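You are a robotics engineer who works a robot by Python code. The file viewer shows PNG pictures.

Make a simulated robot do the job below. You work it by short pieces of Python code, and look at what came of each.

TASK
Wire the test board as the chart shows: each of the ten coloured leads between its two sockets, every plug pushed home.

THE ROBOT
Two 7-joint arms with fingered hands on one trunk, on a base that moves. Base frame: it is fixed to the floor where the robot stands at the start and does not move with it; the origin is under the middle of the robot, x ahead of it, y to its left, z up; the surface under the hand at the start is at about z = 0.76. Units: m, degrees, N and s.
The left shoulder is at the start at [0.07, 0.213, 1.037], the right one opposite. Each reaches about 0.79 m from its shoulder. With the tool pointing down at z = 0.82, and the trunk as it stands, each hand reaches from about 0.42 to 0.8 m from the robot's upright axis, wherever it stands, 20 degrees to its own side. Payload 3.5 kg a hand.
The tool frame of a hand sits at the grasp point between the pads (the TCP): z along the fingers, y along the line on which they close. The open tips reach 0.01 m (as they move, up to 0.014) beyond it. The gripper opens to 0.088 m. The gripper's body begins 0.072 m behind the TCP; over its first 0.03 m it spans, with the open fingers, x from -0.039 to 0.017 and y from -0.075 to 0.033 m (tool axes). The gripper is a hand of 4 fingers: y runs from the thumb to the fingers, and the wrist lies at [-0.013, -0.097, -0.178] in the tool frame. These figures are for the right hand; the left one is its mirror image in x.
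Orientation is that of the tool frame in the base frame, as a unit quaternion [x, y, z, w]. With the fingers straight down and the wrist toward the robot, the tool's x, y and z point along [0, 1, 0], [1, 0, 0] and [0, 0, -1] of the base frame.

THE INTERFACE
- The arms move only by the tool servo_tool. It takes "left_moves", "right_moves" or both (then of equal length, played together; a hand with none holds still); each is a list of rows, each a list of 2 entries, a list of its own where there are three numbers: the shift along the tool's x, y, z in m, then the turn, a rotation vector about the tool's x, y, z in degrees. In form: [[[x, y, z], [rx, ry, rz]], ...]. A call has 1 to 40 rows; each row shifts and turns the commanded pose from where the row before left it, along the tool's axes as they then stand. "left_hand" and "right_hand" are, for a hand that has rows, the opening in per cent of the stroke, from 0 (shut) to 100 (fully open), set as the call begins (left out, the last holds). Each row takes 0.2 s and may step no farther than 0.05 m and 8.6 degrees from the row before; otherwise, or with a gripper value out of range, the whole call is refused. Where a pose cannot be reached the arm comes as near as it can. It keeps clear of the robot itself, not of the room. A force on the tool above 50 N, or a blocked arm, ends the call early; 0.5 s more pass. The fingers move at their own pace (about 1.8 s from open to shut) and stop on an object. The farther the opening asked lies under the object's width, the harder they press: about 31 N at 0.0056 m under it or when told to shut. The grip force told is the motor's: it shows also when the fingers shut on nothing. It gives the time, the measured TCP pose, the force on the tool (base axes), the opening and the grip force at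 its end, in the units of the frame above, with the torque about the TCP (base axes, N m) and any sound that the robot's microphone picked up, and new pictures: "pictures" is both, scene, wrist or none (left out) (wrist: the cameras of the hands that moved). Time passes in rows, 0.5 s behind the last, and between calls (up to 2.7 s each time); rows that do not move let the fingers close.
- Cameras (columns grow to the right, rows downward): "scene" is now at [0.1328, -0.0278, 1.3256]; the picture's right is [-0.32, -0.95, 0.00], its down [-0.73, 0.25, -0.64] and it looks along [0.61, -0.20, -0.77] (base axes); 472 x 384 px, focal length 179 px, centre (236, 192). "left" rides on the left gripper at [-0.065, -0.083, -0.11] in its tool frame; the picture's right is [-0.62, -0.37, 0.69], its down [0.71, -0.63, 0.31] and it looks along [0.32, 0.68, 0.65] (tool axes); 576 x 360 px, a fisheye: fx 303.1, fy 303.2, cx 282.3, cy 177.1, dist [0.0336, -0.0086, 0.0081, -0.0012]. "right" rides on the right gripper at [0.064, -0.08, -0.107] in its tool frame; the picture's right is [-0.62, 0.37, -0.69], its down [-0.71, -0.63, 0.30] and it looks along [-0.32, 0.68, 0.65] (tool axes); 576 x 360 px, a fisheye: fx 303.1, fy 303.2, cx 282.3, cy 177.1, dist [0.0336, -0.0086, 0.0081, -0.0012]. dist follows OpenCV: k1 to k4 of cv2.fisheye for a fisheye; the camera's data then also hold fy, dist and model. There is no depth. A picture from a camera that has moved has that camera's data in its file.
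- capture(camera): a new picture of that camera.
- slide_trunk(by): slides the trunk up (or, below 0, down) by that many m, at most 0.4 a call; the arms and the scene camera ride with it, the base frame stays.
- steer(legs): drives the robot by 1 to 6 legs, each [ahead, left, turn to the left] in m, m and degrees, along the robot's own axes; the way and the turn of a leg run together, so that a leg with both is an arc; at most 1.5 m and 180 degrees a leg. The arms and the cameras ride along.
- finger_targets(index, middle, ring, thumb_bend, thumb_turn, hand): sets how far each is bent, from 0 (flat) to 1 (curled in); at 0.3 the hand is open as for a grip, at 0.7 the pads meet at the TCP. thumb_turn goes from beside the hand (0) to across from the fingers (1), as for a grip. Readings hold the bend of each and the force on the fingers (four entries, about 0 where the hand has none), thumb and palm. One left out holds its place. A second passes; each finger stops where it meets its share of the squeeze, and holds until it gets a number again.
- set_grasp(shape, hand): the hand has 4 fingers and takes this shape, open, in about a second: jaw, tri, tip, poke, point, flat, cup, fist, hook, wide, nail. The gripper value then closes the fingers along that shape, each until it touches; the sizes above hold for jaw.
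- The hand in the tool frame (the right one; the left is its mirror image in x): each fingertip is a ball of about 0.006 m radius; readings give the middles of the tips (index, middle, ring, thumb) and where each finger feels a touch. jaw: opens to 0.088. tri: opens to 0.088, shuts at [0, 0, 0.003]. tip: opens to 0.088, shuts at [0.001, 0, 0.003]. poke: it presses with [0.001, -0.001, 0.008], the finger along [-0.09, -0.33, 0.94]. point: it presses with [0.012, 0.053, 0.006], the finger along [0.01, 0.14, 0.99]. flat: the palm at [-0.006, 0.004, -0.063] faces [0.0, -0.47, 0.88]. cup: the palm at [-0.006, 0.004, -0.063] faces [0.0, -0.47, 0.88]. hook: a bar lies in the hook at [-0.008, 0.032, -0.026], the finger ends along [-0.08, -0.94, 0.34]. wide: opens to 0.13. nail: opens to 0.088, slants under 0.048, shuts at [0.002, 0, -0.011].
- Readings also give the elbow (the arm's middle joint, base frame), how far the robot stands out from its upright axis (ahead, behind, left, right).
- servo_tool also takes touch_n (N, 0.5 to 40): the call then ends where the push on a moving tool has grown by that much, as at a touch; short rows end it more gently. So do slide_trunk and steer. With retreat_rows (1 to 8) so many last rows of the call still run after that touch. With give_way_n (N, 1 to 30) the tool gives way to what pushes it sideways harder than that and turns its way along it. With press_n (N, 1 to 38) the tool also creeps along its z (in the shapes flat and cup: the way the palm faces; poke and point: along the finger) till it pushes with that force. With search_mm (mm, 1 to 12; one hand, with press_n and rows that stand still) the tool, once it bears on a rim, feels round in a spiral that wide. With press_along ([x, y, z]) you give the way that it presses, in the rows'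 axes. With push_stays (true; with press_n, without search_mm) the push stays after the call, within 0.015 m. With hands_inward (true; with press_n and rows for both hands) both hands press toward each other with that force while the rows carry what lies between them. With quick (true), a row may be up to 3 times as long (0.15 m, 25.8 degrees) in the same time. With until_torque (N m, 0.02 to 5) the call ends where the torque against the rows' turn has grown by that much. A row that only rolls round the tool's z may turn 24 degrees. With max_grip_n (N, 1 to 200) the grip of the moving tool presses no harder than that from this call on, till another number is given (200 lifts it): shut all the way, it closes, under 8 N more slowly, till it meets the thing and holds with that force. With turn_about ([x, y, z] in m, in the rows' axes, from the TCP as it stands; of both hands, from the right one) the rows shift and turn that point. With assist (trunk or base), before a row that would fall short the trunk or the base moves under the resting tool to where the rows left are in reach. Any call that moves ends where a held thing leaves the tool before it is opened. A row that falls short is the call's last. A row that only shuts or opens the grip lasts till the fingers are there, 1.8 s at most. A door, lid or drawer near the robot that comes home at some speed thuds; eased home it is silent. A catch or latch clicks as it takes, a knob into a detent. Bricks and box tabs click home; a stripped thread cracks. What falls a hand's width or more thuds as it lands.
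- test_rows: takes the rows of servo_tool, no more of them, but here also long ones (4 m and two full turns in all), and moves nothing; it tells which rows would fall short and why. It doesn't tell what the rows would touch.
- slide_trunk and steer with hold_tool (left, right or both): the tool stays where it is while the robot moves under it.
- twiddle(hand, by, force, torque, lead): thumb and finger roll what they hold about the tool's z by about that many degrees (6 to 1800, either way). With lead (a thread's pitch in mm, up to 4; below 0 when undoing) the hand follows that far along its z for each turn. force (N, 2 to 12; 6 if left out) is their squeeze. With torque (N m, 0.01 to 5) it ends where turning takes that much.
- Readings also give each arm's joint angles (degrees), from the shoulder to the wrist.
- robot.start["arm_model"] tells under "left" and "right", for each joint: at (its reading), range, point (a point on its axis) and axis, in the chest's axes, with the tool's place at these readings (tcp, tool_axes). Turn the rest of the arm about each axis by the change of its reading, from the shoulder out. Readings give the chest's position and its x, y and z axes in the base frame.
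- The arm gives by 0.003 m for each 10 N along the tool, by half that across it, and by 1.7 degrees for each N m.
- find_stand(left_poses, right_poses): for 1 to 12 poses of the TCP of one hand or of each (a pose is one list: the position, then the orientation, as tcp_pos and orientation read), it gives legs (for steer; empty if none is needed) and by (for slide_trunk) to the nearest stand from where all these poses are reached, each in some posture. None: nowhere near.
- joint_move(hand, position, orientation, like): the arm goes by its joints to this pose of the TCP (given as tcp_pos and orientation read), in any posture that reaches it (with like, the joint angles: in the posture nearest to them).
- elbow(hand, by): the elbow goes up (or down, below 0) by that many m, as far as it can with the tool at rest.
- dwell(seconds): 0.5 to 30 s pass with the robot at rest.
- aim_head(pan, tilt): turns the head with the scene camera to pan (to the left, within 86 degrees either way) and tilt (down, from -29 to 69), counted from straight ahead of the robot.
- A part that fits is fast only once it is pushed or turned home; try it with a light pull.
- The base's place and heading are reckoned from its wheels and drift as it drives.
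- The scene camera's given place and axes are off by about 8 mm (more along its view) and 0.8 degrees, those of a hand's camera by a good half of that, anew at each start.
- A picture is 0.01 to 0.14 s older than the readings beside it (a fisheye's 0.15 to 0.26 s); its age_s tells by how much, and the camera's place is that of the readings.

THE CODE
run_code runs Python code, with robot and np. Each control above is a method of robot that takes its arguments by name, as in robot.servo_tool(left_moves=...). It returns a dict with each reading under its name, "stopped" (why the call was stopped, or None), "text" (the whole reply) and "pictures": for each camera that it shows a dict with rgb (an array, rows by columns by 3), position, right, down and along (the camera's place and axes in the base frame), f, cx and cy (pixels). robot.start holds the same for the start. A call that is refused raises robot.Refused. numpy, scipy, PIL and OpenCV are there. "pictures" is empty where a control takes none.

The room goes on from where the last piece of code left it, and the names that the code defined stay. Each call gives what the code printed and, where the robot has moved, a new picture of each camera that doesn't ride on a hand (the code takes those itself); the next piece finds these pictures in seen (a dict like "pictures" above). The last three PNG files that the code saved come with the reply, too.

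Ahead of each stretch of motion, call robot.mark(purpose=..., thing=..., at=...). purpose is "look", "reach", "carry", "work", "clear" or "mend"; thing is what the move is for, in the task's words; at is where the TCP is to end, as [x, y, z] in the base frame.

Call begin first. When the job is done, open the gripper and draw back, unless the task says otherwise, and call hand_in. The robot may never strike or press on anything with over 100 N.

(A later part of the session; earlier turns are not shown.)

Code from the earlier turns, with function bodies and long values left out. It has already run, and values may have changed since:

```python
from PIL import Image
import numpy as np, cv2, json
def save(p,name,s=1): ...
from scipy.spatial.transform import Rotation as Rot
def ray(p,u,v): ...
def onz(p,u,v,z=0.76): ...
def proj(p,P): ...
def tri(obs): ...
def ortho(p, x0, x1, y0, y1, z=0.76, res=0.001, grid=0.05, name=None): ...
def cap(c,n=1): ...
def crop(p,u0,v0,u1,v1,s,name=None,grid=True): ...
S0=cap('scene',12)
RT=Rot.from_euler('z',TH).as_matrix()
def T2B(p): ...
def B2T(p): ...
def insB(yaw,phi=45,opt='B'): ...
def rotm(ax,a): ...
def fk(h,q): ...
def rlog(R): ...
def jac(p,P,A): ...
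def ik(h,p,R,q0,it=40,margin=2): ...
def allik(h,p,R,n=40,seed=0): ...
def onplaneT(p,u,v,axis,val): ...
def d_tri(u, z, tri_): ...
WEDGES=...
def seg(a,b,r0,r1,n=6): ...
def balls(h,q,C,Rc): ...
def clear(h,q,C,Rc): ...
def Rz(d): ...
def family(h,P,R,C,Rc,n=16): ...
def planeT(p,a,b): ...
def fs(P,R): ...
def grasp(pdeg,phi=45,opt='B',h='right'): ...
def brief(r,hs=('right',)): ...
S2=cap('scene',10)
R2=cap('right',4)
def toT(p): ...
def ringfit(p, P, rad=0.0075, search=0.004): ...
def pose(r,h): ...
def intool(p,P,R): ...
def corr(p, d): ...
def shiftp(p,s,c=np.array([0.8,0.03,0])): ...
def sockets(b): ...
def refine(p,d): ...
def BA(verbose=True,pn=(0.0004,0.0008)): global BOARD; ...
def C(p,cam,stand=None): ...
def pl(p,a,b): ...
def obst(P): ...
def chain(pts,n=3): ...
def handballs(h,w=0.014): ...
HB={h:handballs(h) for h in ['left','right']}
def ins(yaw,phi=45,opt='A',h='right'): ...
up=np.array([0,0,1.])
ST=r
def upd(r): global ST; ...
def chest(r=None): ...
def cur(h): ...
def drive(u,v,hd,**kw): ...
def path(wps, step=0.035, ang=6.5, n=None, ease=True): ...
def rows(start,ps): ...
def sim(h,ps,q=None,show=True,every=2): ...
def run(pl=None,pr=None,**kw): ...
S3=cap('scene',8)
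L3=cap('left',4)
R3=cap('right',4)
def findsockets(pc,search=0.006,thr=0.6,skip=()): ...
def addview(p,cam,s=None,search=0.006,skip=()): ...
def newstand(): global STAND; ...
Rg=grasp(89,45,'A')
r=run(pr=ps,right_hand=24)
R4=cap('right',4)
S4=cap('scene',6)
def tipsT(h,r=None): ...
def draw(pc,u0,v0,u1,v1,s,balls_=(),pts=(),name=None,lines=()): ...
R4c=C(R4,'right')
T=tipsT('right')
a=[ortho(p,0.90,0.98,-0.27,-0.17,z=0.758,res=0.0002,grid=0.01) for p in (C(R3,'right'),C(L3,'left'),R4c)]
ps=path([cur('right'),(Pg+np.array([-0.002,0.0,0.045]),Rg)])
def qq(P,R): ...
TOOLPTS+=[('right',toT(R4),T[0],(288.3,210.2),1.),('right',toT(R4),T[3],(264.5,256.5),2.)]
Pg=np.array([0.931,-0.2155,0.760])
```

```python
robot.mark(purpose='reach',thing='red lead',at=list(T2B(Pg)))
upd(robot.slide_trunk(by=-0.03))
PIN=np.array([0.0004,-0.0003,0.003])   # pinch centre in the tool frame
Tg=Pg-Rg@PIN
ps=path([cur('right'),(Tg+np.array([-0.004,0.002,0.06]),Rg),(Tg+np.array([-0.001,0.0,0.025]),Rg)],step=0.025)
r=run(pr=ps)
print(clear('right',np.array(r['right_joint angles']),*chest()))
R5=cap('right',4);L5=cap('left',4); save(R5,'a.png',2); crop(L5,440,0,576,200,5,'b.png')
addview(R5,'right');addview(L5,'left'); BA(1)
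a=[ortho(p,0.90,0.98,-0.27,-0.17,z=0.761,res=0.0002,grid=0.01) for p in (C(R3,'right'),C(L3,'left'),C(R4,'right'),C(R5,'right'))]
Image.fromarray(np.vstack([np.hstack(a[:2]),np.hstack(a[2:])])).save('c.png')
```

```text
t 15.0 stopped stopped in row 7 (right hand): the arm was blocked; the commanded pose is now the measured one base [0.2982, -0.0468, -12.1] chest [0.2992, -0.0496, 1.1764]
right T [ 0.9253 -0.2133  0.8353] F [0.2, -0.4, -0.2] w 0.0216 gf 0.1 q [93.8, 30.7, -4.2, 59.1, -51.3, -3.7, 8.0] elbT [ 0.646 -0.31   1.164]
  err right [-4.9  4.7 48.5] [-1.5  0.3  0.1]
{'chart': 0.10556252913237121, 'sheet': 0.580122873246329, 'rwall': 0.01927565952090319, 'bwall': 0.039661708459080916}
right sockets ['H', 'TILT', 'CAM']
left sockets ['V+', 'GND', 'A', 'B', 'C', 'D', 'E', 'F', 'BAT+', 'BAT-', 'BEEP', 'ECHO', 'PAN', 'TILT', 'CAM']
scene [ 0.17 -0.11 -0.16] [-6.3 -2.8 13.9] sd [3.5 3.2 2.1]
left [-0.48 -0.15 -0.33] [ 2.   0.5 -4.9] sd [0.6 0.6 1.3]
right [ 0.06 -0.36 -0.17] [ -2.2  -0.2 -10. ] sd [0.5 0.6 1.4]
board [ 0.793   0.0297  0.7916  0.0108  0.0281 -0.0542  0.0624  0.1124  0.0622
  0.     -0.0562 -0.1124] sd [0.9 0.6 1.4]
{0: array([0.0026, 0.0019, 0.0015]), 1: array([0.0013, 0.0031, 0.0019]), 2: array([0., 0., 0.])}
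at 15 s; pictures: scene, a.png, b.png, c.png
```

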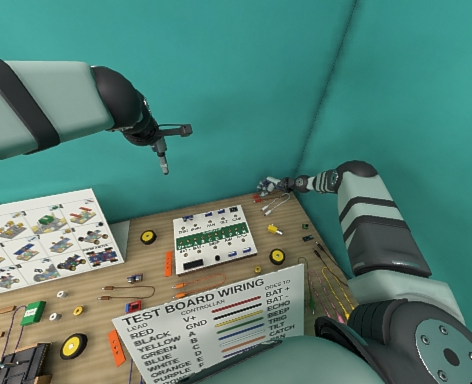

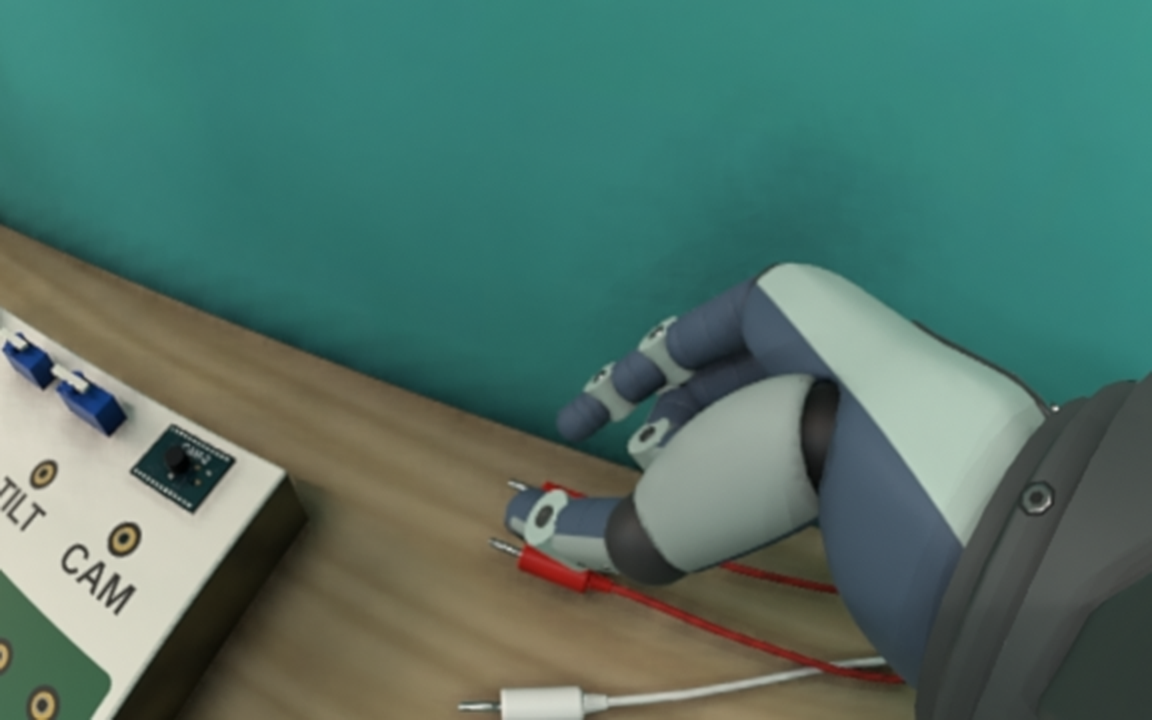

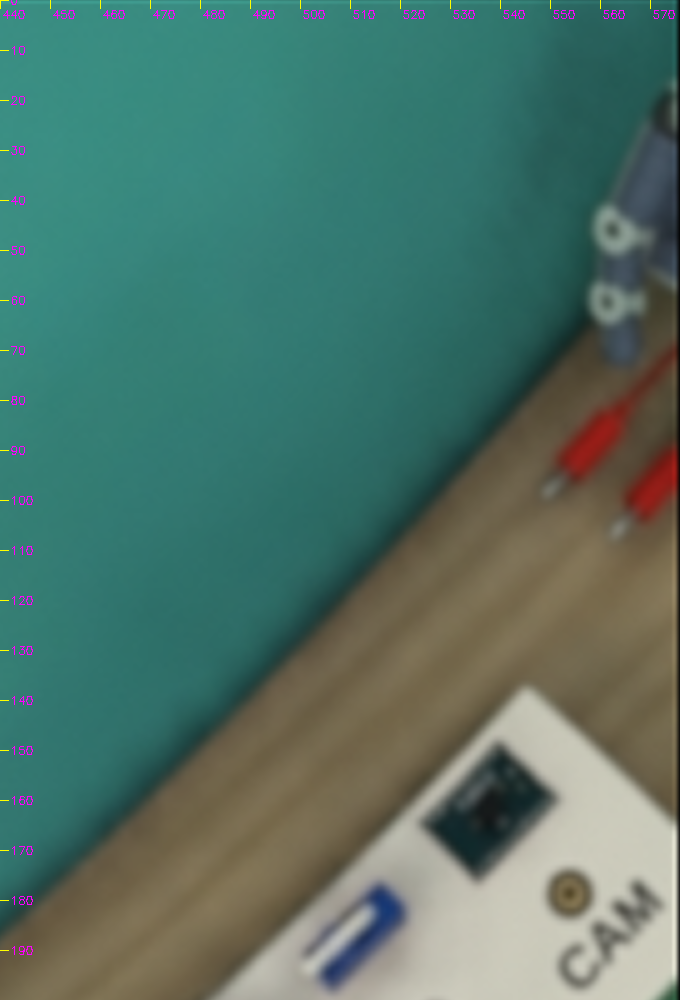

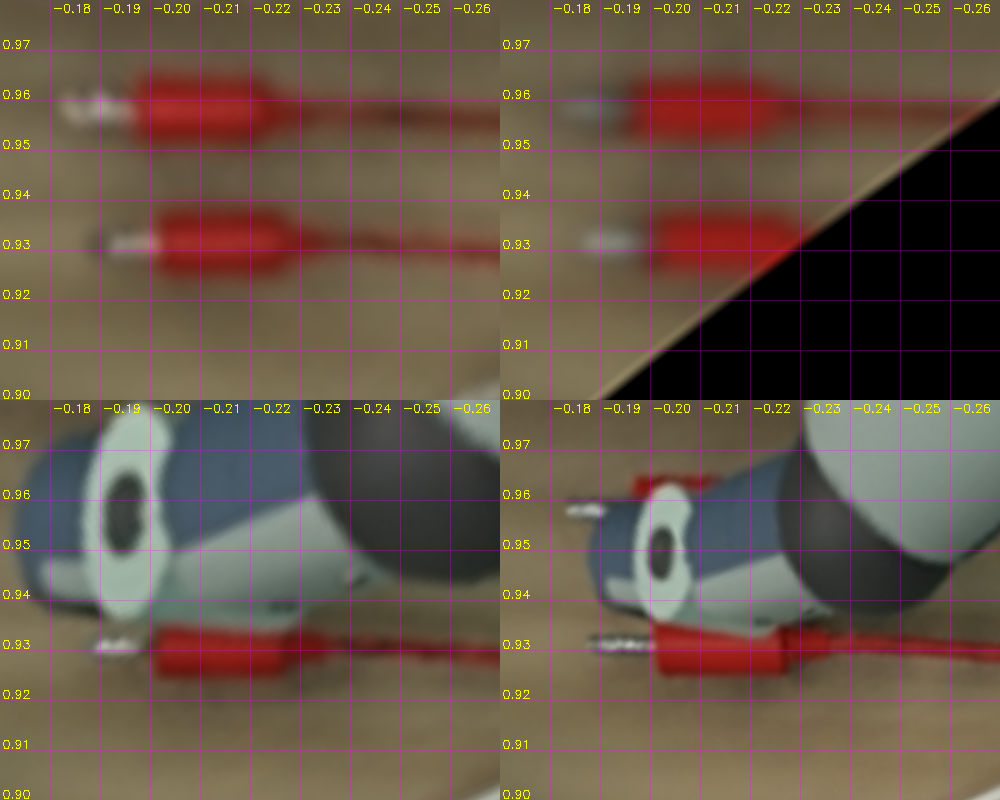

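```python
print(r['text'][:300])
S5=cap('scene',8); S5c=C(S5,'scene')
b=balls('right',np.array(ST['right_joint angles']),*chest())
draw(S5c,240,130,420,330,6,b[:19],pts=[np.array([0.5416,0.2506,1.021]),np.array([0.5406,-0.173,1.021])],name='a.png',lines=[[(0.995,-0.44,z) for z in (0.755,1.3)],[(0.995,-0.42,z) for z in (0.755,1.3)]])
R3c=C(R3,'right');S3c=C(S3,'scene');S2c=C(S2,'scene',1);S0c=C(S0,'scene',0);R2c=C(R2,'right',1)
draw(R3c,180,100,576,360,3.5,name='b.png',lines=[[(0.995,v,z) for z in np.linspace(0.755,1.3,8)] for v in(-0.44,-0.42)])
draw(S3c,260,0,380,220,5,name='c.png',lines=[[(0.995,v,z) for z in np.linspace(0.755,1.5,8)] for v in(-0.44,-0.42)])
```

```text
time_s: 15.0
left_tcp_pos: [0.8537, -0.1268, 1.1481]
left_orientation: [0.777, 0.63, 0.0, -0.001]
left_contact_force: [0.7, 0.0, 0.2]
left_torque: [0.01, -0.01, -0.02]
left_grip_width: 0.0877
left_finger_force: 0.0
left_shape: jaw
left_bend: [0.3, 0.3, 0.3, 0.3, 0.97]
left_finger forces: [0.0, 0.0,
at 15 s; pictures: a.png, b.png, c.png
```

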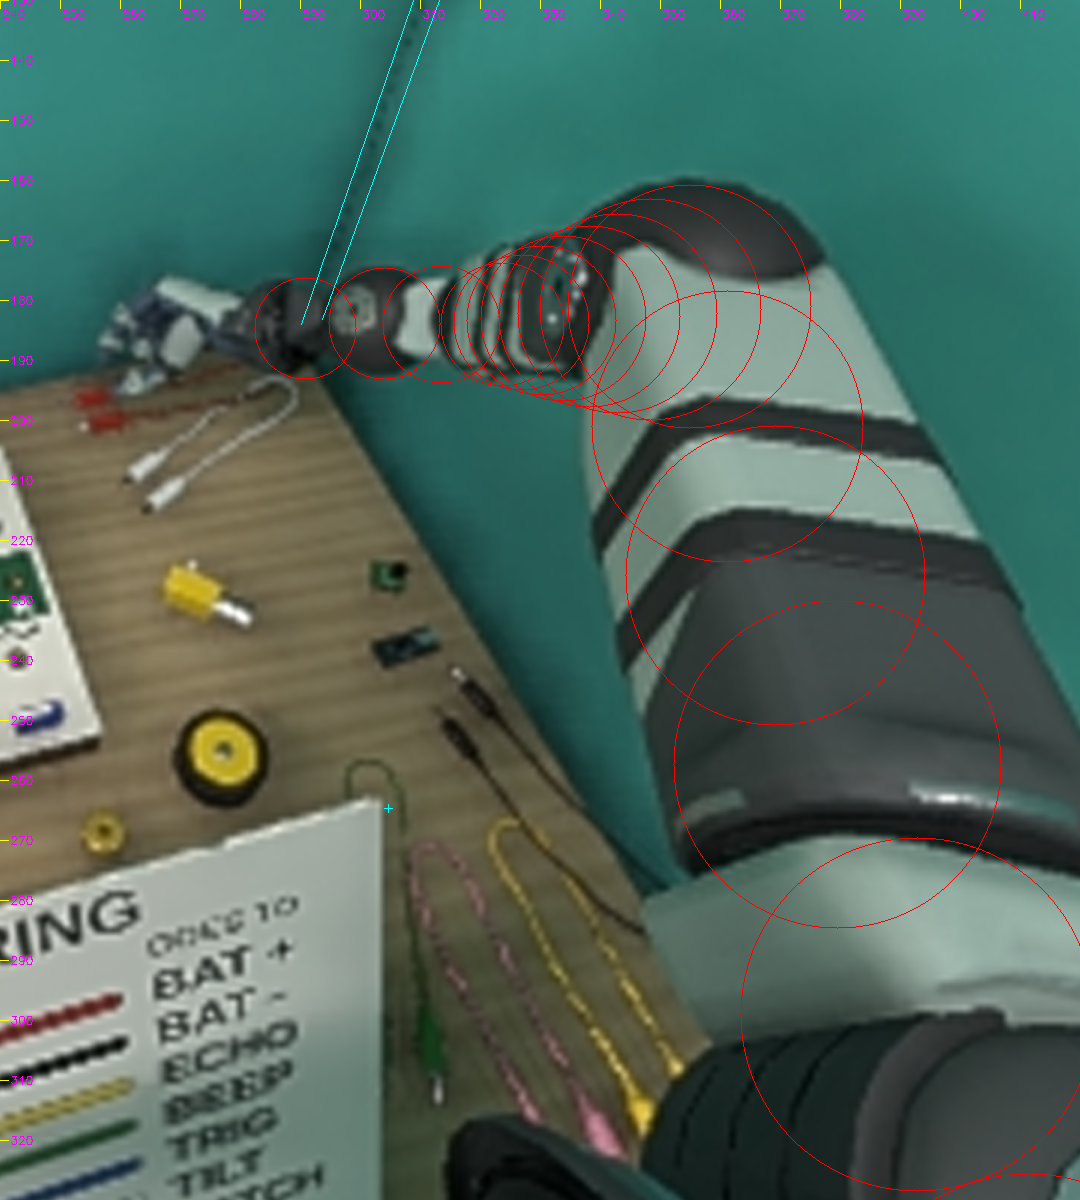

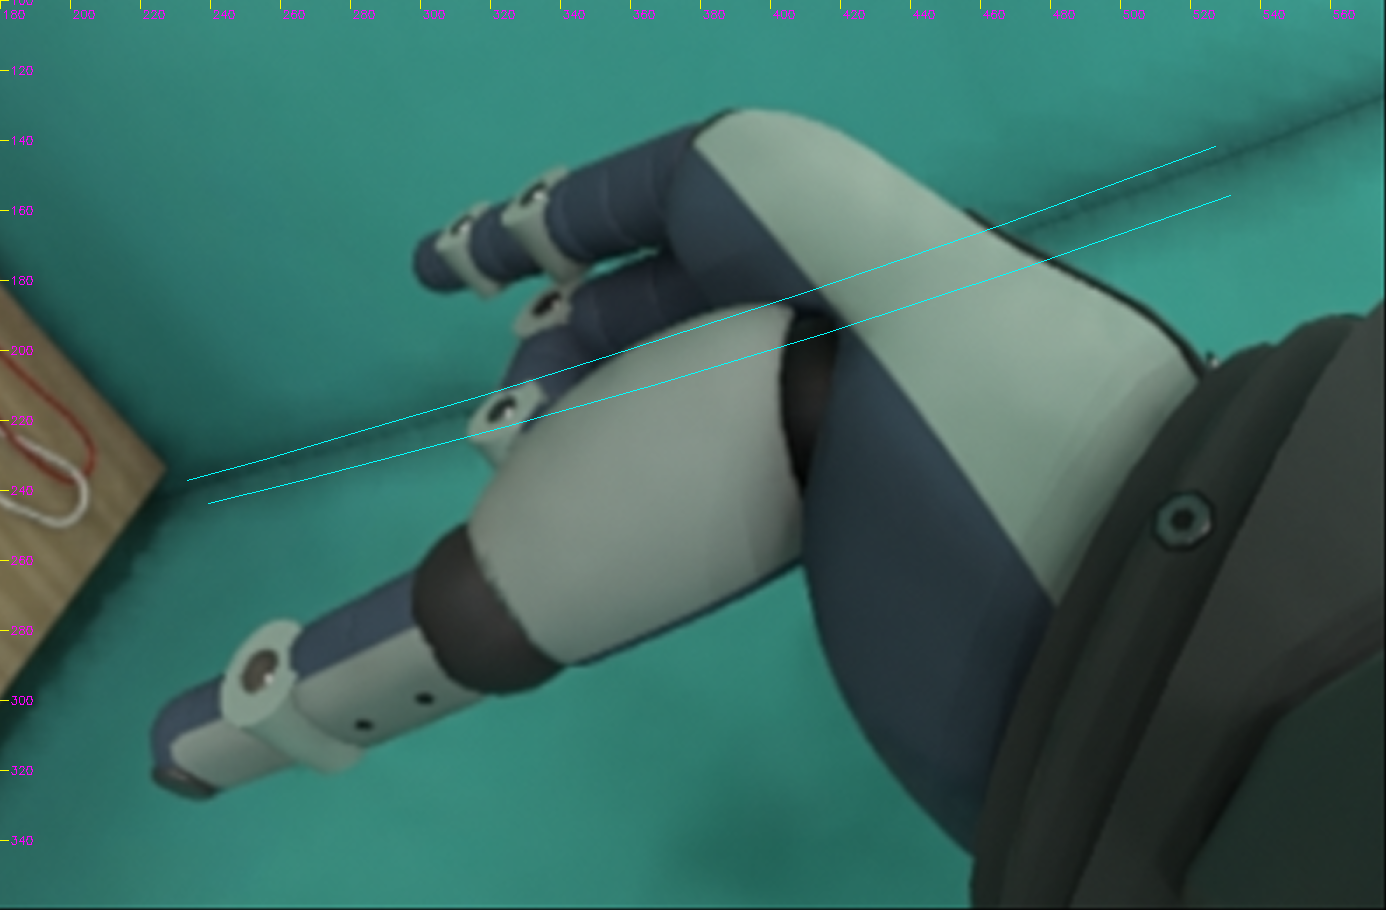

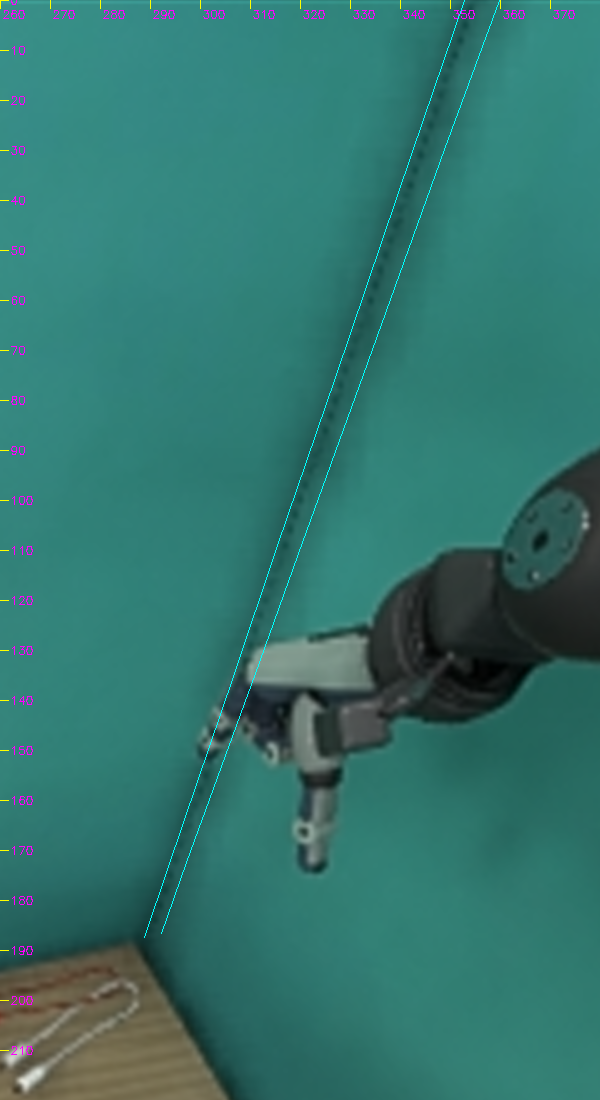

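```python
def obst(P):
    out={}
    for n,(t_,(v0,v1)) in WEDGES.items():
        d=d_tri(P[:,0],P[:,2],t_); dv=np.maximum(v0-P[:,1],P[:,1]-v1)
        out[n]=np.where((d>0)&(dv>0),np.hypot(d,dv),np.maximum(d,dv))
    out['rwall']=P[:,1]+0.422-0.008*(0.995-P[:,0]); out['bwall']=0.992-P[:,0]
    return out
def balls(h,q,C,Rc):
    p,R,P,A=fk(h,q)
    b=np.vstack([seg(P[1],P[3],0.07,0.06),seg(P[3],P[4],0.056,0.04,8),seg(P[4],P[5],0.04,0.04,3),seg(P[5],P[6],0.04,0.037,2),np.c_[HB[h][:,:3]@R.T+p,HB[h][:,3]]])
    b[:,:3]=b[:,:3]@Rc.T+C; return b
def swivel(h,P,R,q,Cc,Rc,dirn,n=30,st=4):
    # follow the self-motion from q; yields postures
    q=np.array(q,float); out=[]; prev=None; p_=Rc.T@(P-Cc); R_=Rc.T@R
    for i in range(n):
        pc,_,Pj,A=fk(h,q); nv=np.linalg.svd(jac(pc,Pj,A))[2][-1]
        nv=nv*np.sign(nv@prev) if prev is not None else nv*np.sign(nv[2])*dirn; prev=nv
        q2,e=ik(h,p_,R_,q+st*nv/np.abs(nv).max(),margin=1)
        if e>1e-3 or np.abs(q2-q).max()<0.5: break
        q=q2; out.append(q)
    return out
def showfam(h,P,R,q0,Cc=None,Rc=None,ev=3):
    if Cc is None: Cc,Rc=chest()
    q,e=ik(h,Rc.T@(P-Cc),Rc.T@R,q0)
    if e>1e-3: print('no ik',e); return
    F=swivel(h,P,R,q,Cc,Rc,-1)[::-1]+[q]+swivel(h,P,R,q,Cc,Rc,1)
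    for x in F[::ev]:
        print(np.round(x),np.round(Rc@fk(h,x)[2][3]+Cc,3),{k:round(v,3) for k,v in clear(h,x,Cc,Rc).items() if v<0.12})
Pg=np.array([0.931,-0.2145,0.761]); Tg=Pg-Rg@PIN
print('now');showfam('right',*cur('right'),ST['right_joint angles'])
print('grasp');showfam('right',Tg,Rg,ST['right_joint angles'])
print('grasp 40');showfam('right',Tg,grasp(89,40,'A'),ST['right_joint angles'])
```

```text
now
[  60.   -7. -106.   61.  -41.   84.  104.] [ 0.642 -0.146  1.035] {'chart': -0.004, 'rwall': 0.037, 'bwall': 0.033}
[  63.   -5. -104.   57.  -52.   81.   92.] [ 0.65  -0.157  1.048] {'chart': 0.008, 'rwall': 0.037, 'bwall': 0.033}
[ 67.  -2. -98.  52. -62.  75.  79.] [ 0.657 -0.171  1.065] {'chart': 0.022, 'rwall': 0.037, 'bwall': 0.033}
[ 72.   1. -87.  48. -68.  66.  67.] [ 0.664 -0.188  1.084] {'chart': 0.034, 'rwall': 0.037, 'bwall': 0.033}
[ 76.   5. -75.  46. -71.  55.  58.] [ 0.668 -0.205  1.101] {'chart': 0.045, 'rwall': 0.037, 'bwall': 0.033}
[ 80.   8. -63.  46. -72.  44.  50.] [ 0.669 -0.221  1.114] {'chart': 0.055, 'rwall': 0.023, 'bwall': 0.033}
[ 83.  12. -52.  46. -71.  33.  42.] [ 0.668 -0.236  1.126] {'chart': 0.064, 'rwall': 0.011, 'bwall': 0.033}
[ 86.  16. -39.  48. -68.  23.  35.] [ 0.666 -0.252  1.137] {'chart': 0.072, 'rwall': 0.003, 'bwall': 0.033}
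[ 89.  20. -27.  51. -64.  13.  27.] [ 0.662 -0.269  1.146] {'chart': 0.081, 'rwall': -0.002, 'bwall': 0.033}
[ 91.  25. -15.  54. -59.   4.  18.] [ 0.655 -0.287  1.154] {'chart': 0.09, 'rwall': -0.003, 'bwall': 0.033}
[ 93.  31.  -3.  57. -51.  -4.   9.] [ 0.647 -0.307  1.16 ] {'chart': 0.096, 'rwall': -0.0, 'bwall': 0.033}
[ 93.  36.   9.  60. -42. -11.  -1.] [ 0.636 -0.327  1.161] {'chart': 0.1, 'rwall': 0.004, 'bwall': 0.033}
[ 92.  42.  21.  63. -33. -15. -10.] [ 0.624 -0.345  1.158] {'chart': 0.103, 'rwall': 0.01, 'bwall': 0.033}
[ 90.  46.  33.  65. -23. -18. -19.] [ 0.612 -0.36   1.151] {'chart': 0.105, 'rwall': -0.001, 'bwall': 0.033}
[ 86.  50.  45.  66. -14. -20. -27.] [ 0.601 -0.371  1.141] {'chart': 0.105, 'rwall': -0.012, 'bwall': 0.033}
[ 81.  52.  57.  66.  -5. -21. -35.] [ 0.591 -0.378  1.13 ] {'chart': 0.104, 'rwall': -0.019, 'bwall': 0.033}
[ 76.  54.  69.  66.   3. -21. -42.] [ 0.584 -0.383  1.118] {'chart': 0.103, 'rwall': -0.024, 'bwall': 0.033}
[ 70.  55.  81.  66.  11. -21. -48.] [ 0.577 -0.385  1.106] {'chart': 0.101, 'rwall': -0.027, 'bwall': 0.033}
[ 64.  55.  93.  65.  18. -19. -55.] [ 0.572 -0.385  1.093] {'chart': 0.098, 'rwall': -0.027, 'bwall': 0.033}
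[ 58.  54. 105.  64.  25. -18. -61.] [ 0.567 -0.383  1.079] {'chart': 0.094, 'rwall': -0.025, 'bwall': 0.033}
[ 53.  52. 117.  63.  32. -16. -68.] [ 0.564 -0.379  1.066] {'chart': 0.09, 'rwall': -0.021, 'bwall': 0.033}
grasp
[ 54.  27.  33.   3. -50. -30.  15.] [ 0.594 -0.278  0.997] {'chart': 0.015, 'rwall': 0.004, 'bwall': 0.027}
[ 59.  29.  22.  11. -52. -20.  18.] [ 0.602 -0.29   1.016] {'chart': 0.025, 'rwall': -0.002, 'bwall': 0.027}
[ 64.  31.  20.  21. -50. -18.  13.] [ 0.613 -0.298  1.038] {'chart': 0.036, 'rwall': -0.002, 'bwall': 0.027}
[ 67.  34.  29.  30. -43. -22.   1.] [ 0.616 -0.308  1.053] {'chart': 0.047, 'rwall': 0.004, 'bwall': 0.027}
[ 67.  37.  40.  37. -34. -25. -11.] [ 0.613 -0.319  1.061] {'chart': 0.055, 'rwall': 0.011, 'bwall': 0.027}
[ 66.  40.  52.  41. -24. -28. -23.] [ 0.608 -0.329  1.063] {'chart': 0.061, 'rwall': 0.018, 'bwall': 0.027}
[ 64.  42.  65.  44. -13. -30. -33.] [ 0.602 -0.336  1.061] {'chart': 0.063, 'rwall': 0.022, 'bwall': 0.027}
[ 61.  43.  77.  45.  -3. -30. -44.] [ 0.596 -0.34   1.056] {'chart': 0.064, 'rwall': 0.018, 'bwall': 0.027}
[ 57.  44.  89.  44.   7. -30. -54.] [ 0.591 -0.341  1.049] {'chart': 0.062, 'rwall': 0.018, 'bwall': 0.027}
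[ 54.  43. 101.  43.  17. -29. -64.] [ 0.588 -0.339  1.042] {'chart': 0.059, 'rwall': 0.02, 'bwall': 0.027}
[ 51.  41. 113.  40.  26. -27. -74.] [ 0.588 -0.333  1.034] {'chart': 0.054, 'rwall': 0.022, 'bwall': 0.027}
[ 49.  38. 124.  36.  36. -25. -85.] [ 0.59  -0.324  1.028] {'chart': 0.047, 'rwall': 0.016, 'bwall': 0.027}
grasp 40
[ 56.  -3. -97.  48. -19.  73. 114.] [ 0.631 -0.167  1.015] {'chart': -0.021, 'rwall': 0.042, 'bwall': 0.027}
[ 59.  -2. -94.  46. -30.  70. 102.] [ 0.639 -0.175  1.027] {'chart': -0.01, 'rwall': 0.042, 'bwall': 0.027}
[ 63.   1. -88.  42. -39.  65.  90.] [ 0.646 -0.188  1.04 ] {'chart': 0.002, 'rwall': 0.042, 'bwall': 0.027}
[ 66.   5. -79.  37. -47.  57.  78.] [ 0.65  -0.207  1.053] {'chart': 0.015, 'rwall': 0.042, 'bwall': 0.027}
[ 69.   9. -67.  32. -53.  47.  66.] [ 0.651 -0.23   1.063] {'chart': 0.026, 'rwall': 0.042, 'bwall': 0.027}
[ 70.  14. -55.  28. -56.  37.  57.] [ 0.647 -0.248  1.066] {'chart': 0.032, 'rwall': 0.031, 'bwall': 0.027}
[ 71.  17. -43.  26. -57.  27.  49.] [ 0.643 -0.262  1.067] {'chart': 0.036, 'rwall': 0.02, 'bwall': 0.027}
[ 71.  20. -32.  26. -57.  18.  41.] [ 0.639 -0.272  1.066] {'chart': 0.039, 'rwall': 0.011, 'bwall': 0.027}
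[ 72.  23. -19.  27. -56.   9.  32.] [ 0.637 -0.28   1.068] {'chart': 0.042, 'rwall': 0.006, 'bwall': 0.027}
[ 73.  26.  -7.  31. -53.   1.  22.] [ 0.636 -0.287  1.072] {'chart': 0.047, 'rwall': 0.005, 'bwall': 0.027}
[ 74.  29.   5.  36. -49.  -7.  12.] [ 0.634 -0.296  1.079] {'chart': 0.053, 'rwall': 0.007, 'bwall': 0.027}
[ 75.  32.  17.  40. -42. -13.   1.] [ 0.631 -0.307  1.084] {'chart': 0.06, 'rwall': 0.012, 'bwall': 0.027}
[ 75.  36.  29.  44. -34. -17. -10.] [ 0.625 -0.319  1.087] {'chart': 0.066, 'rwall': 0.018, 'bwall': 0.027}
[ 73.  39.  41.  47. -25. -21. -20.] [ 0.618 -0.33   1.086] {'chart': 0.07, 'rwall': 0.023, 'bwall': 0.027}
[ 71.  42.  53.  49. -16. -23. -30.] [ 0.61  -0.338  1.082] {'chart': 0.072, 'rwall': 0.02, 'bwall': 0.027}
[ 67.  44.  65.  50.  -7. -24. -40.] [ 0.602 -0.345  1.076] {'chart': 0.073, 'rwall': 0.014, 'bwall': 0.027}
[ 63.  45.  77.  50.   2. -24. -49.] [ 0.596 -0.348  1.067] {'chart': 0.072, 'rwall': 0.011, 'bwall': 0.027}
[ 59.  45.  89.  50.  11. -23. -57.] [ 0.59  -0.348  1.058] {'chart': 0.069, 'rwall': 0.01, 'bwall': 0.027}
[ 55.  45. 101.  48.  19. -22. -66.] [ 0.586 -0.346  1.048] {'chart': 0.065, 'rwall': 0.012, 'bwall': 0.027}
[ 51.  43. 113.  46.  27. -20. -75.] [ 0.583 -0.342  1.038] {'chart': 0.06, 'rwall': 0.017, 'bwall': 0.027}
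[ 48.  41. 125.  44.  35. -17. -85.] [ 0.583 -0.335  1.029] {'chart': 0.054, 'rwall': 0.023, 'bwall': 0.027}
at 15 s; pictures: none, as the robot has not moved
```

```python
def obst(P):
    out={}
    for n,(t_,(v0,v1)) in WEDGES.items():
        d=d_tri(P[:,0],P[:,2],t_); dv=np.maximum(v0-P[:,1],P[:,1]-v1)
        out[n]=np.where((d>0)&(dv>0),np.hypot(d,dv),np.maximum(d,dv))
    out['rwall']=P[:,1]+0.421+0.01*(0.995-P[:,0]); out['bwall']=0.992-P[:,0]
    return out
def fkT(h,q):
    Cc,Rc=chest(); p,R,_,_=fk(h,q); return Rc@p+Cc,Rc@R
def ikT(h,P,R,q):
    Cc,Rc=chest(); return ik(h,Rc.T@(P-Cc),Rc.T@R,q)
def jsim(h,q1,n=8,q0=None,show=True):
    q0=np.array(ST[h+'_joint angles'] if q0 is None else q0); w={}
    for t in np.linspace(0,1,n+1):
        q=q0+(q1-q0)*t; c=clear(h,q,*chest())
        for k in c: w[k]=min(w.get(k,9),round(c[k],3))
        if show: print(np.round(fkT(h,q)[0],3),{k:round(v,3) for k,v in c.items() if v<0.1})
    return w
print('fk err',fkT('right',np.array(ST['right_joint angles']))[0]-cur('right')[0])
Rg=grasp(89,43,'A'); Tg=Pg-Rg@PIN
Th=Tg+np.array([0,0.014,0.03])
qh,e=ikT('right',Th,Rg,[73,40,48,50,-22,-22,-25]); print(np.round(qh),e)
jsim('right',qh)
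Q=sim('right',path([(Th,Rg),(Tg+np.array([0,0.003,0.012]),Rg),(Tg,Rg)],step=0.01),q=qh,every=1)
```

```text
fk err [-0.00368419 -0.00013505  0.00156248]
[ 77.  44.  46.  56. -19. -20. -25.] 2.1890506081283314e-05
[ 0.922 -0.213  0.837] {'chart': 0.098, 'rwall': 0.002, 'bwall': 0.037}
[ 0.923 -0.208  0.825] {'chart': 0.095, 'rwall': 0.01, 'bwall': 0.036}
[ 0.924 -0.203  0.815] {'chart': 0.093, 'rwall': 0.017, 'bwall': 0.035}
[ 0.925 -0.199  0.807] {'chart': 0.091, 'rwall': 0.023, 'bwall': 0.033}
[ 0.926 -0.197  0.801] {'chart': 0.089, 'rwall': 0.028, 'bwall': 0.032}
[ 0.928 -0.196  0.796] {'chart': 0.088, 'rwall': 0.032, 'bwall': 0.031}
[ 0.929 -0.197  0.794] {'chart': 0.087, 'rwall': 0.029, 'bwall': 0.03}
[ 0.93  -0.199  0.792] {'chart': 0.086, 'rwall': 0.024, 'bwall': 0.028}
[ 0.931 -0.203  0.793] {'chart': 0.086, 'rwall': 0.019, 'bwall': 0.027}
0 [ 0.931 -0.206  0.789] [ 76.  43.  46.  55. -20. -21. -24.] elb [ 0.61 -0.35  1.1 ] rwall 0.020 
1 [ 0.931 -0.211  0.782] [ 74.  43.  47.  52. -21. -22. -24.] elb [ 0.61 -0.34  1.1 ] rwall 0.023 
2 [ 0.931 -0.214  0.775] [ 72.  42.  48.  49. -22. -23. -24.] elb [ 0.61 -0.34  1.09] rwall 0.025 
3 [ 0.931 -0.216  0.767] [ 70.  41.  49.  46. -22. -25. -23.] elb [ 0.61 -0.33  1.08] rwall 0.024 
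4 [ 0.931 -0.217  0.763] [ 69.  40.  49.  44. -23. -25. -23.] elb [ 0.61 -0.33  1.07] rwall 0.024 
right clear {'chart': 0.065, 'sheet': 0.573, 'rwall': 0.02, 'bwall': 0.027} end q [ 69.  40.  49.  44. -23. -25. -23.]
at 15 s; pictures: none, as the robot has not moved
```

```python
def jmove(h,P,R,like):
    a=qq(P,R); r=upd(robot.joint_move(hand=h,position=a[:3],orientation=a[3:],like=[float(x) for x in like])); brief(r,(h,))
    Pc,Rc=cur(h); print('  err',np.round((Pc-P)*1e3,1),np.round(np.degrees(rlog(Rc@R.T)),1),{k:round(v,3) for k,v in clear(h,np.array(r[h+'_joint angles']),*chest()).items()}); return r
Th=Tg+np.array([0,0.016,0.035])
qh,e=ikT('right',Th,Rg,[76,43,44,56,-21,-20,-23]); print(jsim('right',qh,show=False))
robot.mark(purpose='mend',thing='red lead (forearm clear of the wall)',at=list(T2B(Th)))
r=jmove('right',Th,Rg,qh)
R6=cap('right',4); save(R6,'a.png',2)
a=[ortho(p,0.90,0.98,-0.27,-0.17,z=0.761,res=0.0002,grid=0.01) for p in (C(R5,'right'),C(R6,'right'))]
Image.fromarray(np.hstack(a)).save('b.png')
```

```text
{'chart': 0.089, 'sheet': 0.564, 'rwall': 0.002, 'bwall': 0.027}
t 17.2 stopped None base [0.2982, -0.0469, -12.1] chest [0.3002, -0.0514, 1.1778]
right T [ 0.9316 -0.2006  0.7979] F [-0.1, 0.1, 0.9] w 0.0216 gf 0.0 q [80.6, 43.2, 39.6, 58.4, -22.7, -18.0, -21.4] elbT [ 0.617 -0.346  1.117]
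  err [ 0.3  0.3 -0. ] [0.2 0.  0.2] {'chart': 0.092, 'sheet': 0.567, 'rwall': 0.018, 'bwall': 0.029}
at 17 s; pictures: scene, a.png, b.png
```

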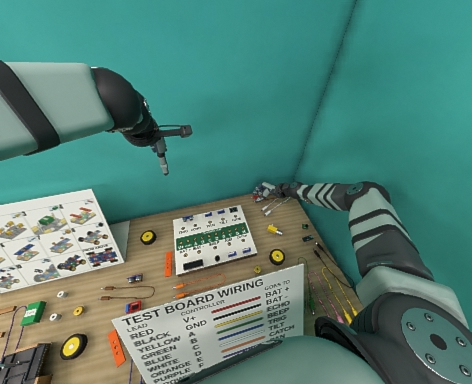

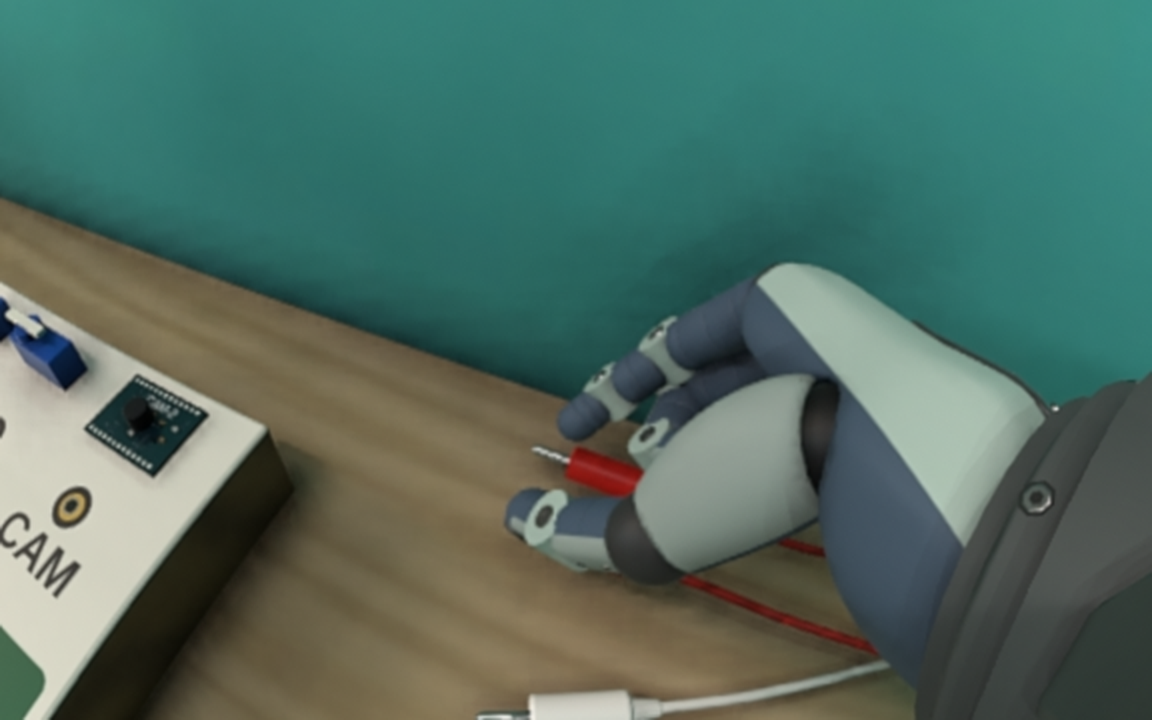

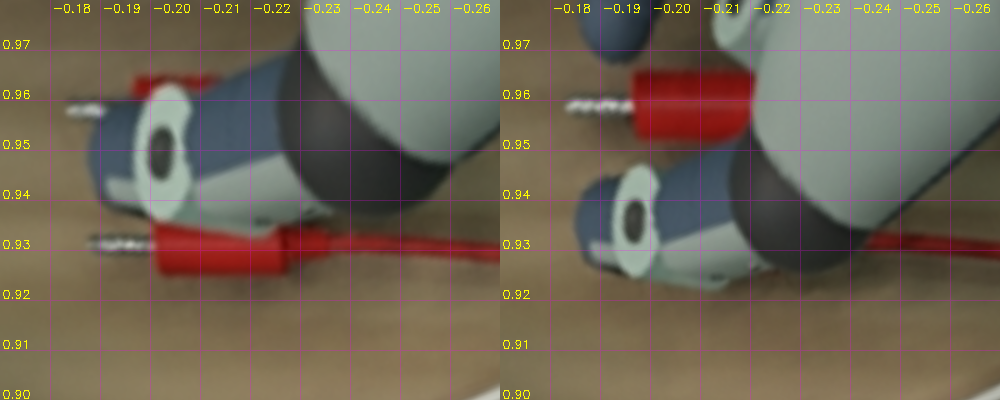

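```python
Pg=np.array([0.9307,-0.2145,0.762]); Rg=grasp(89,43,'A'); Tg=Pg-Rg@PIN
robot.mark(purpose='reach',thing='red lead',at=list(T2B(Tg)))
ps=path([cur('right'),(Tg+np.array([0,0.0,0.012]),Rg)],step=0.012)+path([(Tg+0.012*up,Rg),(Tg-0.006*up,Rg)],step=0.002,ease=False)
r=run(pr=ps,right_hand=20,touch_n=2.0)
print(r['right_finger forces'],np.round(tipsT('right'),4))
R7=cap('right',4); crop(R7,210,170,370,300,7,'a.png')
```

```text
t 20.0 stopped stopped in row 10 (right hand): the force on the tool changed by as much as was asked; the commanded pose now lies on the row's line, as far along as the tool got base [0.2982, -0.0469, -12.1] chest [0.2999, -0.0511, 1.1778]
right T [ 0.9312 -0.216   0.7689] F [-0.1, -0.1, 1.9] w 0.0179 gf 0.1 q [73.1, 41.0, 42.3, 48.5, -25.7, -21.5, -19.8] elbT [ 0.613 -0.334  1.09 ]
  err right [ 0.2  0.9 11. ] [-0.2  0.3 -0.4]
[1.0, 0.0, 0.1, 0.0, 0.4, 0.1] [[ 0.9448 -0.2135  0.7667]
 [ 0.9267 -0.2481  0.7918]
 [ 0.924  -0.2619  0.7891]
 [ 0.9161 -0.2139  0.7677]]
at 20 s; pictures: scene, a.png
```

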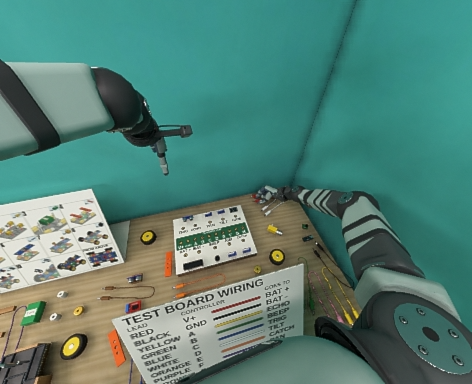

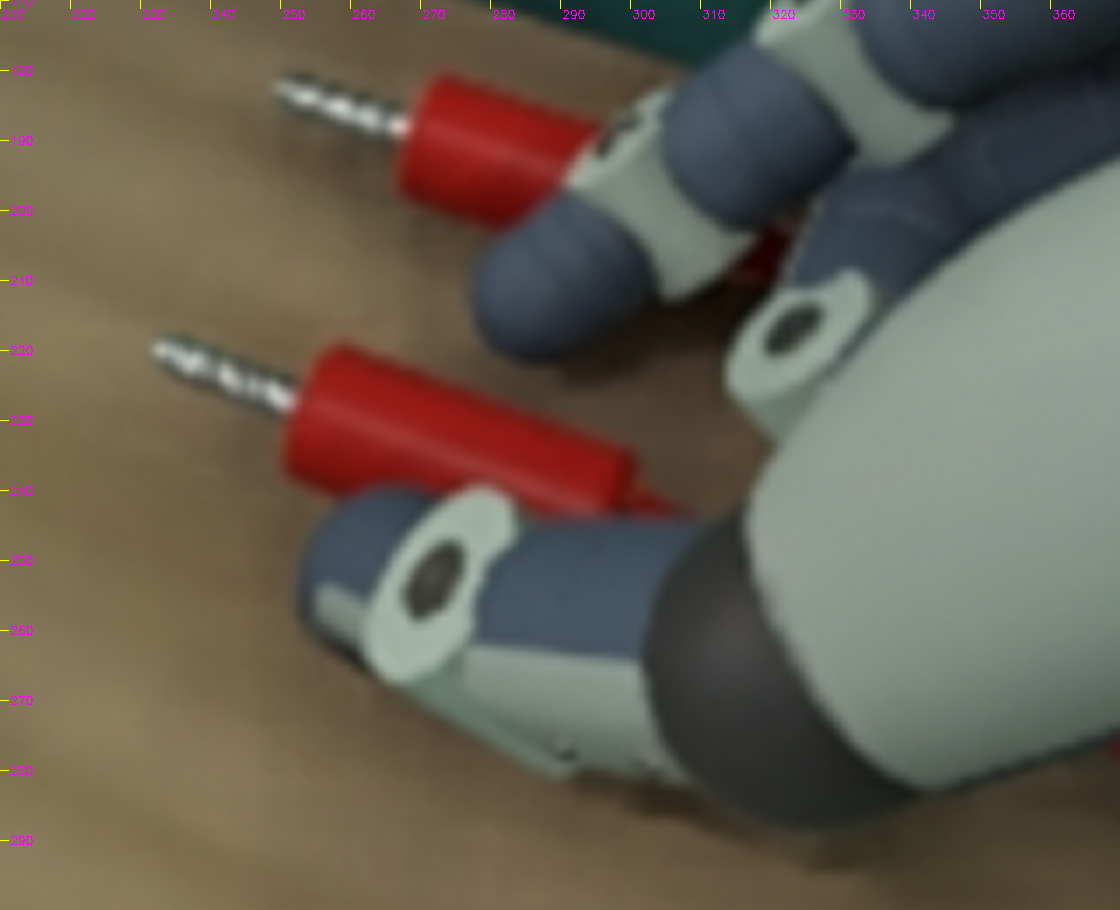

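```python
print('\n'.join(l for l in r['text'].split('\n') if 'left' not in l))
R7c,R6c,R5c,R4c=[C(p,'right') for p in (R7,R6,R5,R4)]
crop(R5,235,230,315,305,10,'a.png'); crop(R6,255,205,335,265,10,'b.png')
T=tipsT('right')
draw(R7c,210,170,370,300,7,[np.r_[t,0.006] for t in T],name='c.png')
```

```text
time_s: 20.0
right_tcp_pos: [0.8364, -0.4628, 0.7689]
right_orientation: [0.75, 0.551, 0.292, -0.218]
right_contact_force: [-0.1, -0.1, 1.9]
right_torque: [-0.02, -0.05, -0.04]
right_grip_width: 0.0179
right_finger_force: 0.1
right_shape: tip
right_bend: [0.62, 0.93, 0.95, 0.62, 1.0]
right_finger forces: [1.0, 0.0, 0.1, 0.0, 0.4, 0.1]
right_fingertips: [[0.0006, 0.0136, 0.0034], [-0.0081, -0.0038, -0.0387], [-0.0201, -0.0062, -0.0461], [0.0004, -0.0151, 0.0021]]
right_touch: [[-0.0045, 0.0157, 0.0094], -, -, [-0.0036, -0.0169, 0.0088]]
right_joint angles: [73.1, 41.0, 42.3, 48.5, -25.7, -21.5, -19.8]
right_elbow: [0.4982, -0.4891, 1.09]
right joints allow a turn about the tool's z of: [90.0, -10.0]
robot x, y, heading: [0.2982, -0.0469, -12.1]
stands out: [0.649, 0.265, 0.278, 0.486]
chest position: [0.2999, -0.0511, 1.1778]
chest axes: [[0.9782, -0.2076, -0.0032], [0.2076, 0.9782, 0.0013], [0.0029, -0.0019, 1.0]]
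head pan, tilt: [-18.7, 50.1]
stops so far: 1
stopped in row 10 (right hand): the force on the tool changed by as much as was asked; the commanded pose now lies on the row's line, as far along as the tool got
at 20 s; pictures: a.png, b.png, c.png
```

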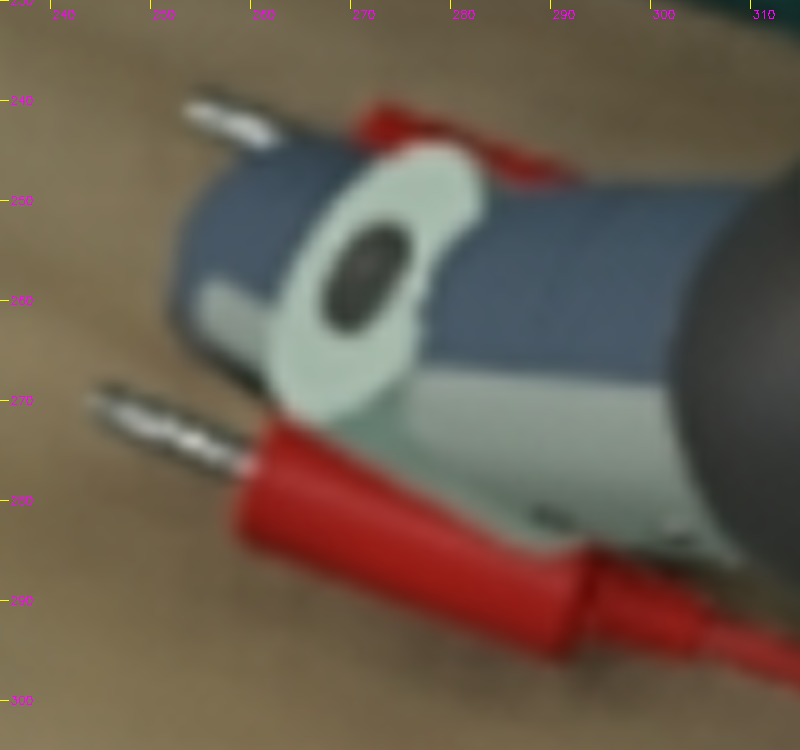

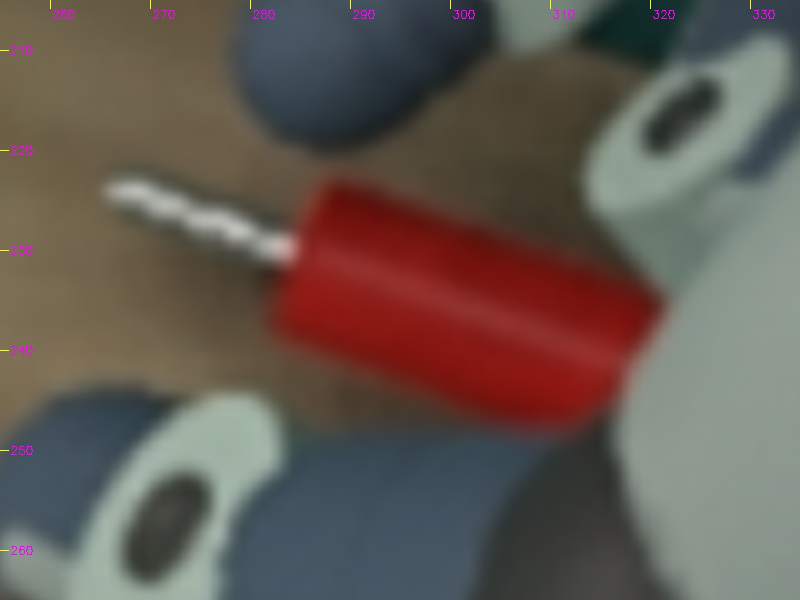

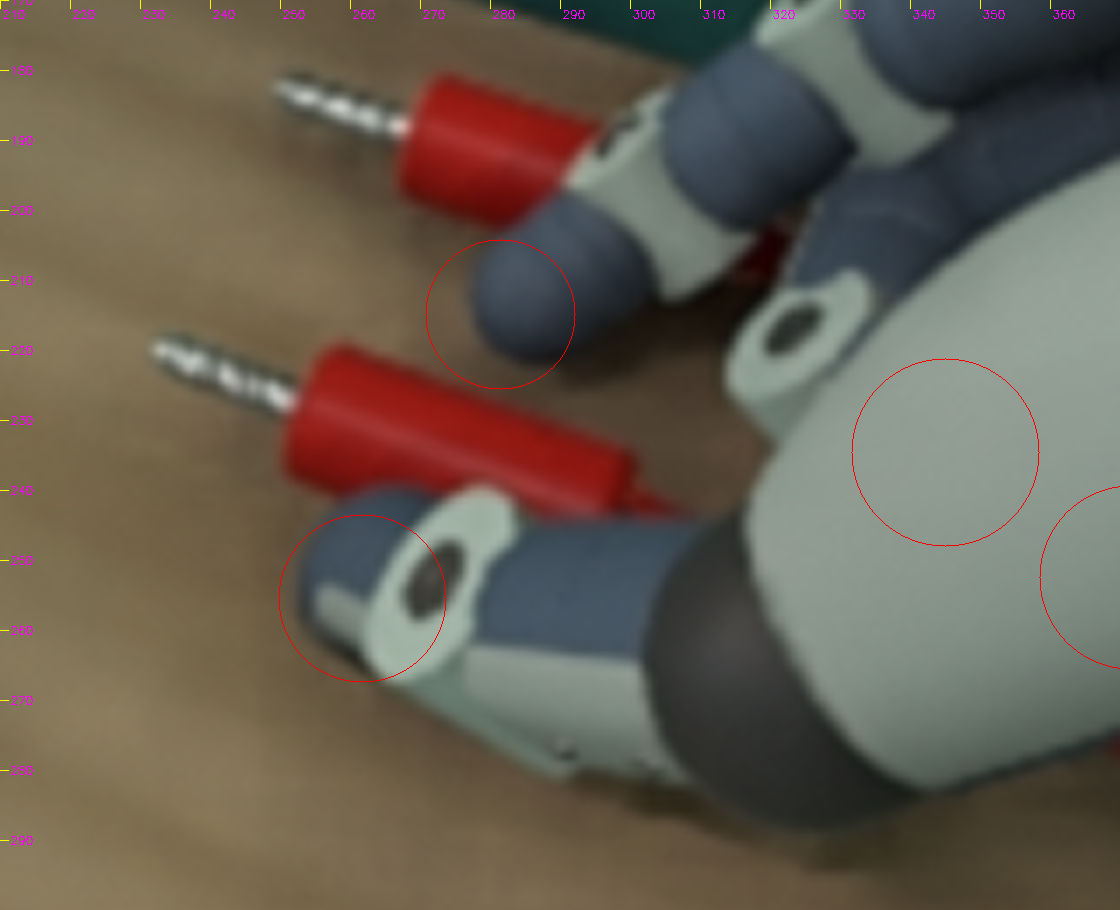

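```python
def cap(c,n=3):
    rs=[robot.capture(camera=c) for _ in range(n)]; ps=[x['pictures'][c] for x in rs]
    p=dict(ps[-1]); p['rgb']=np.clip(np.mean([np.asarray(q['rgb'],float) for q in ps],0)+.5,0,255).astype(np.uint8)
    upd(rs[-1]); return p
x=robot.capture(camera='right'); print([k for k in x])
print('face',tri([(R7c,251.5,228),(R5c,260.2,276.5)]))
print('tip',tri([(R7c,231.5,219.3),(R5c,243.7,269.8)]))
print('far tip',tri([(R7c,249.3,182.3),(R5c,253.3,240.3),(R6c,265.3,223.7)]))
print('far face',tri([(R7c,268.3,188.2),(R6c,284.5,230)]))
P_,R_=cur('right'); print(R_.T@(toT(R7)['position']-P_))
```

```text
['stopped', 'text', 'taken', 'pictures']
face (array([ 0.9264985 , -0.20311011,  0.77150369]), [array([-1. ,  0.1]), array([ 0.8, -0.1])])
tip (array([ 0.92714842, -0.19070498,  0.77092902]), [array([-2.1,  0.2]), array([ 1.5, -0.2])])
far tip (array([ 0.94994913, -0.18803055,  0.7756149 ]), [array([-5.7,  1.1]), array([1.7, 0.1]), array([ 3.1, -1.1])])
far face (array([ 0.94925274, -0.20102022,  0.77734597]), [array([-3.7,  1.2]), array([ 3.4, -1.1])])
[ 0.06356758 -0.07960942 -0.10736882]
at 20 s; pictures: none, as the robot has not moved
```

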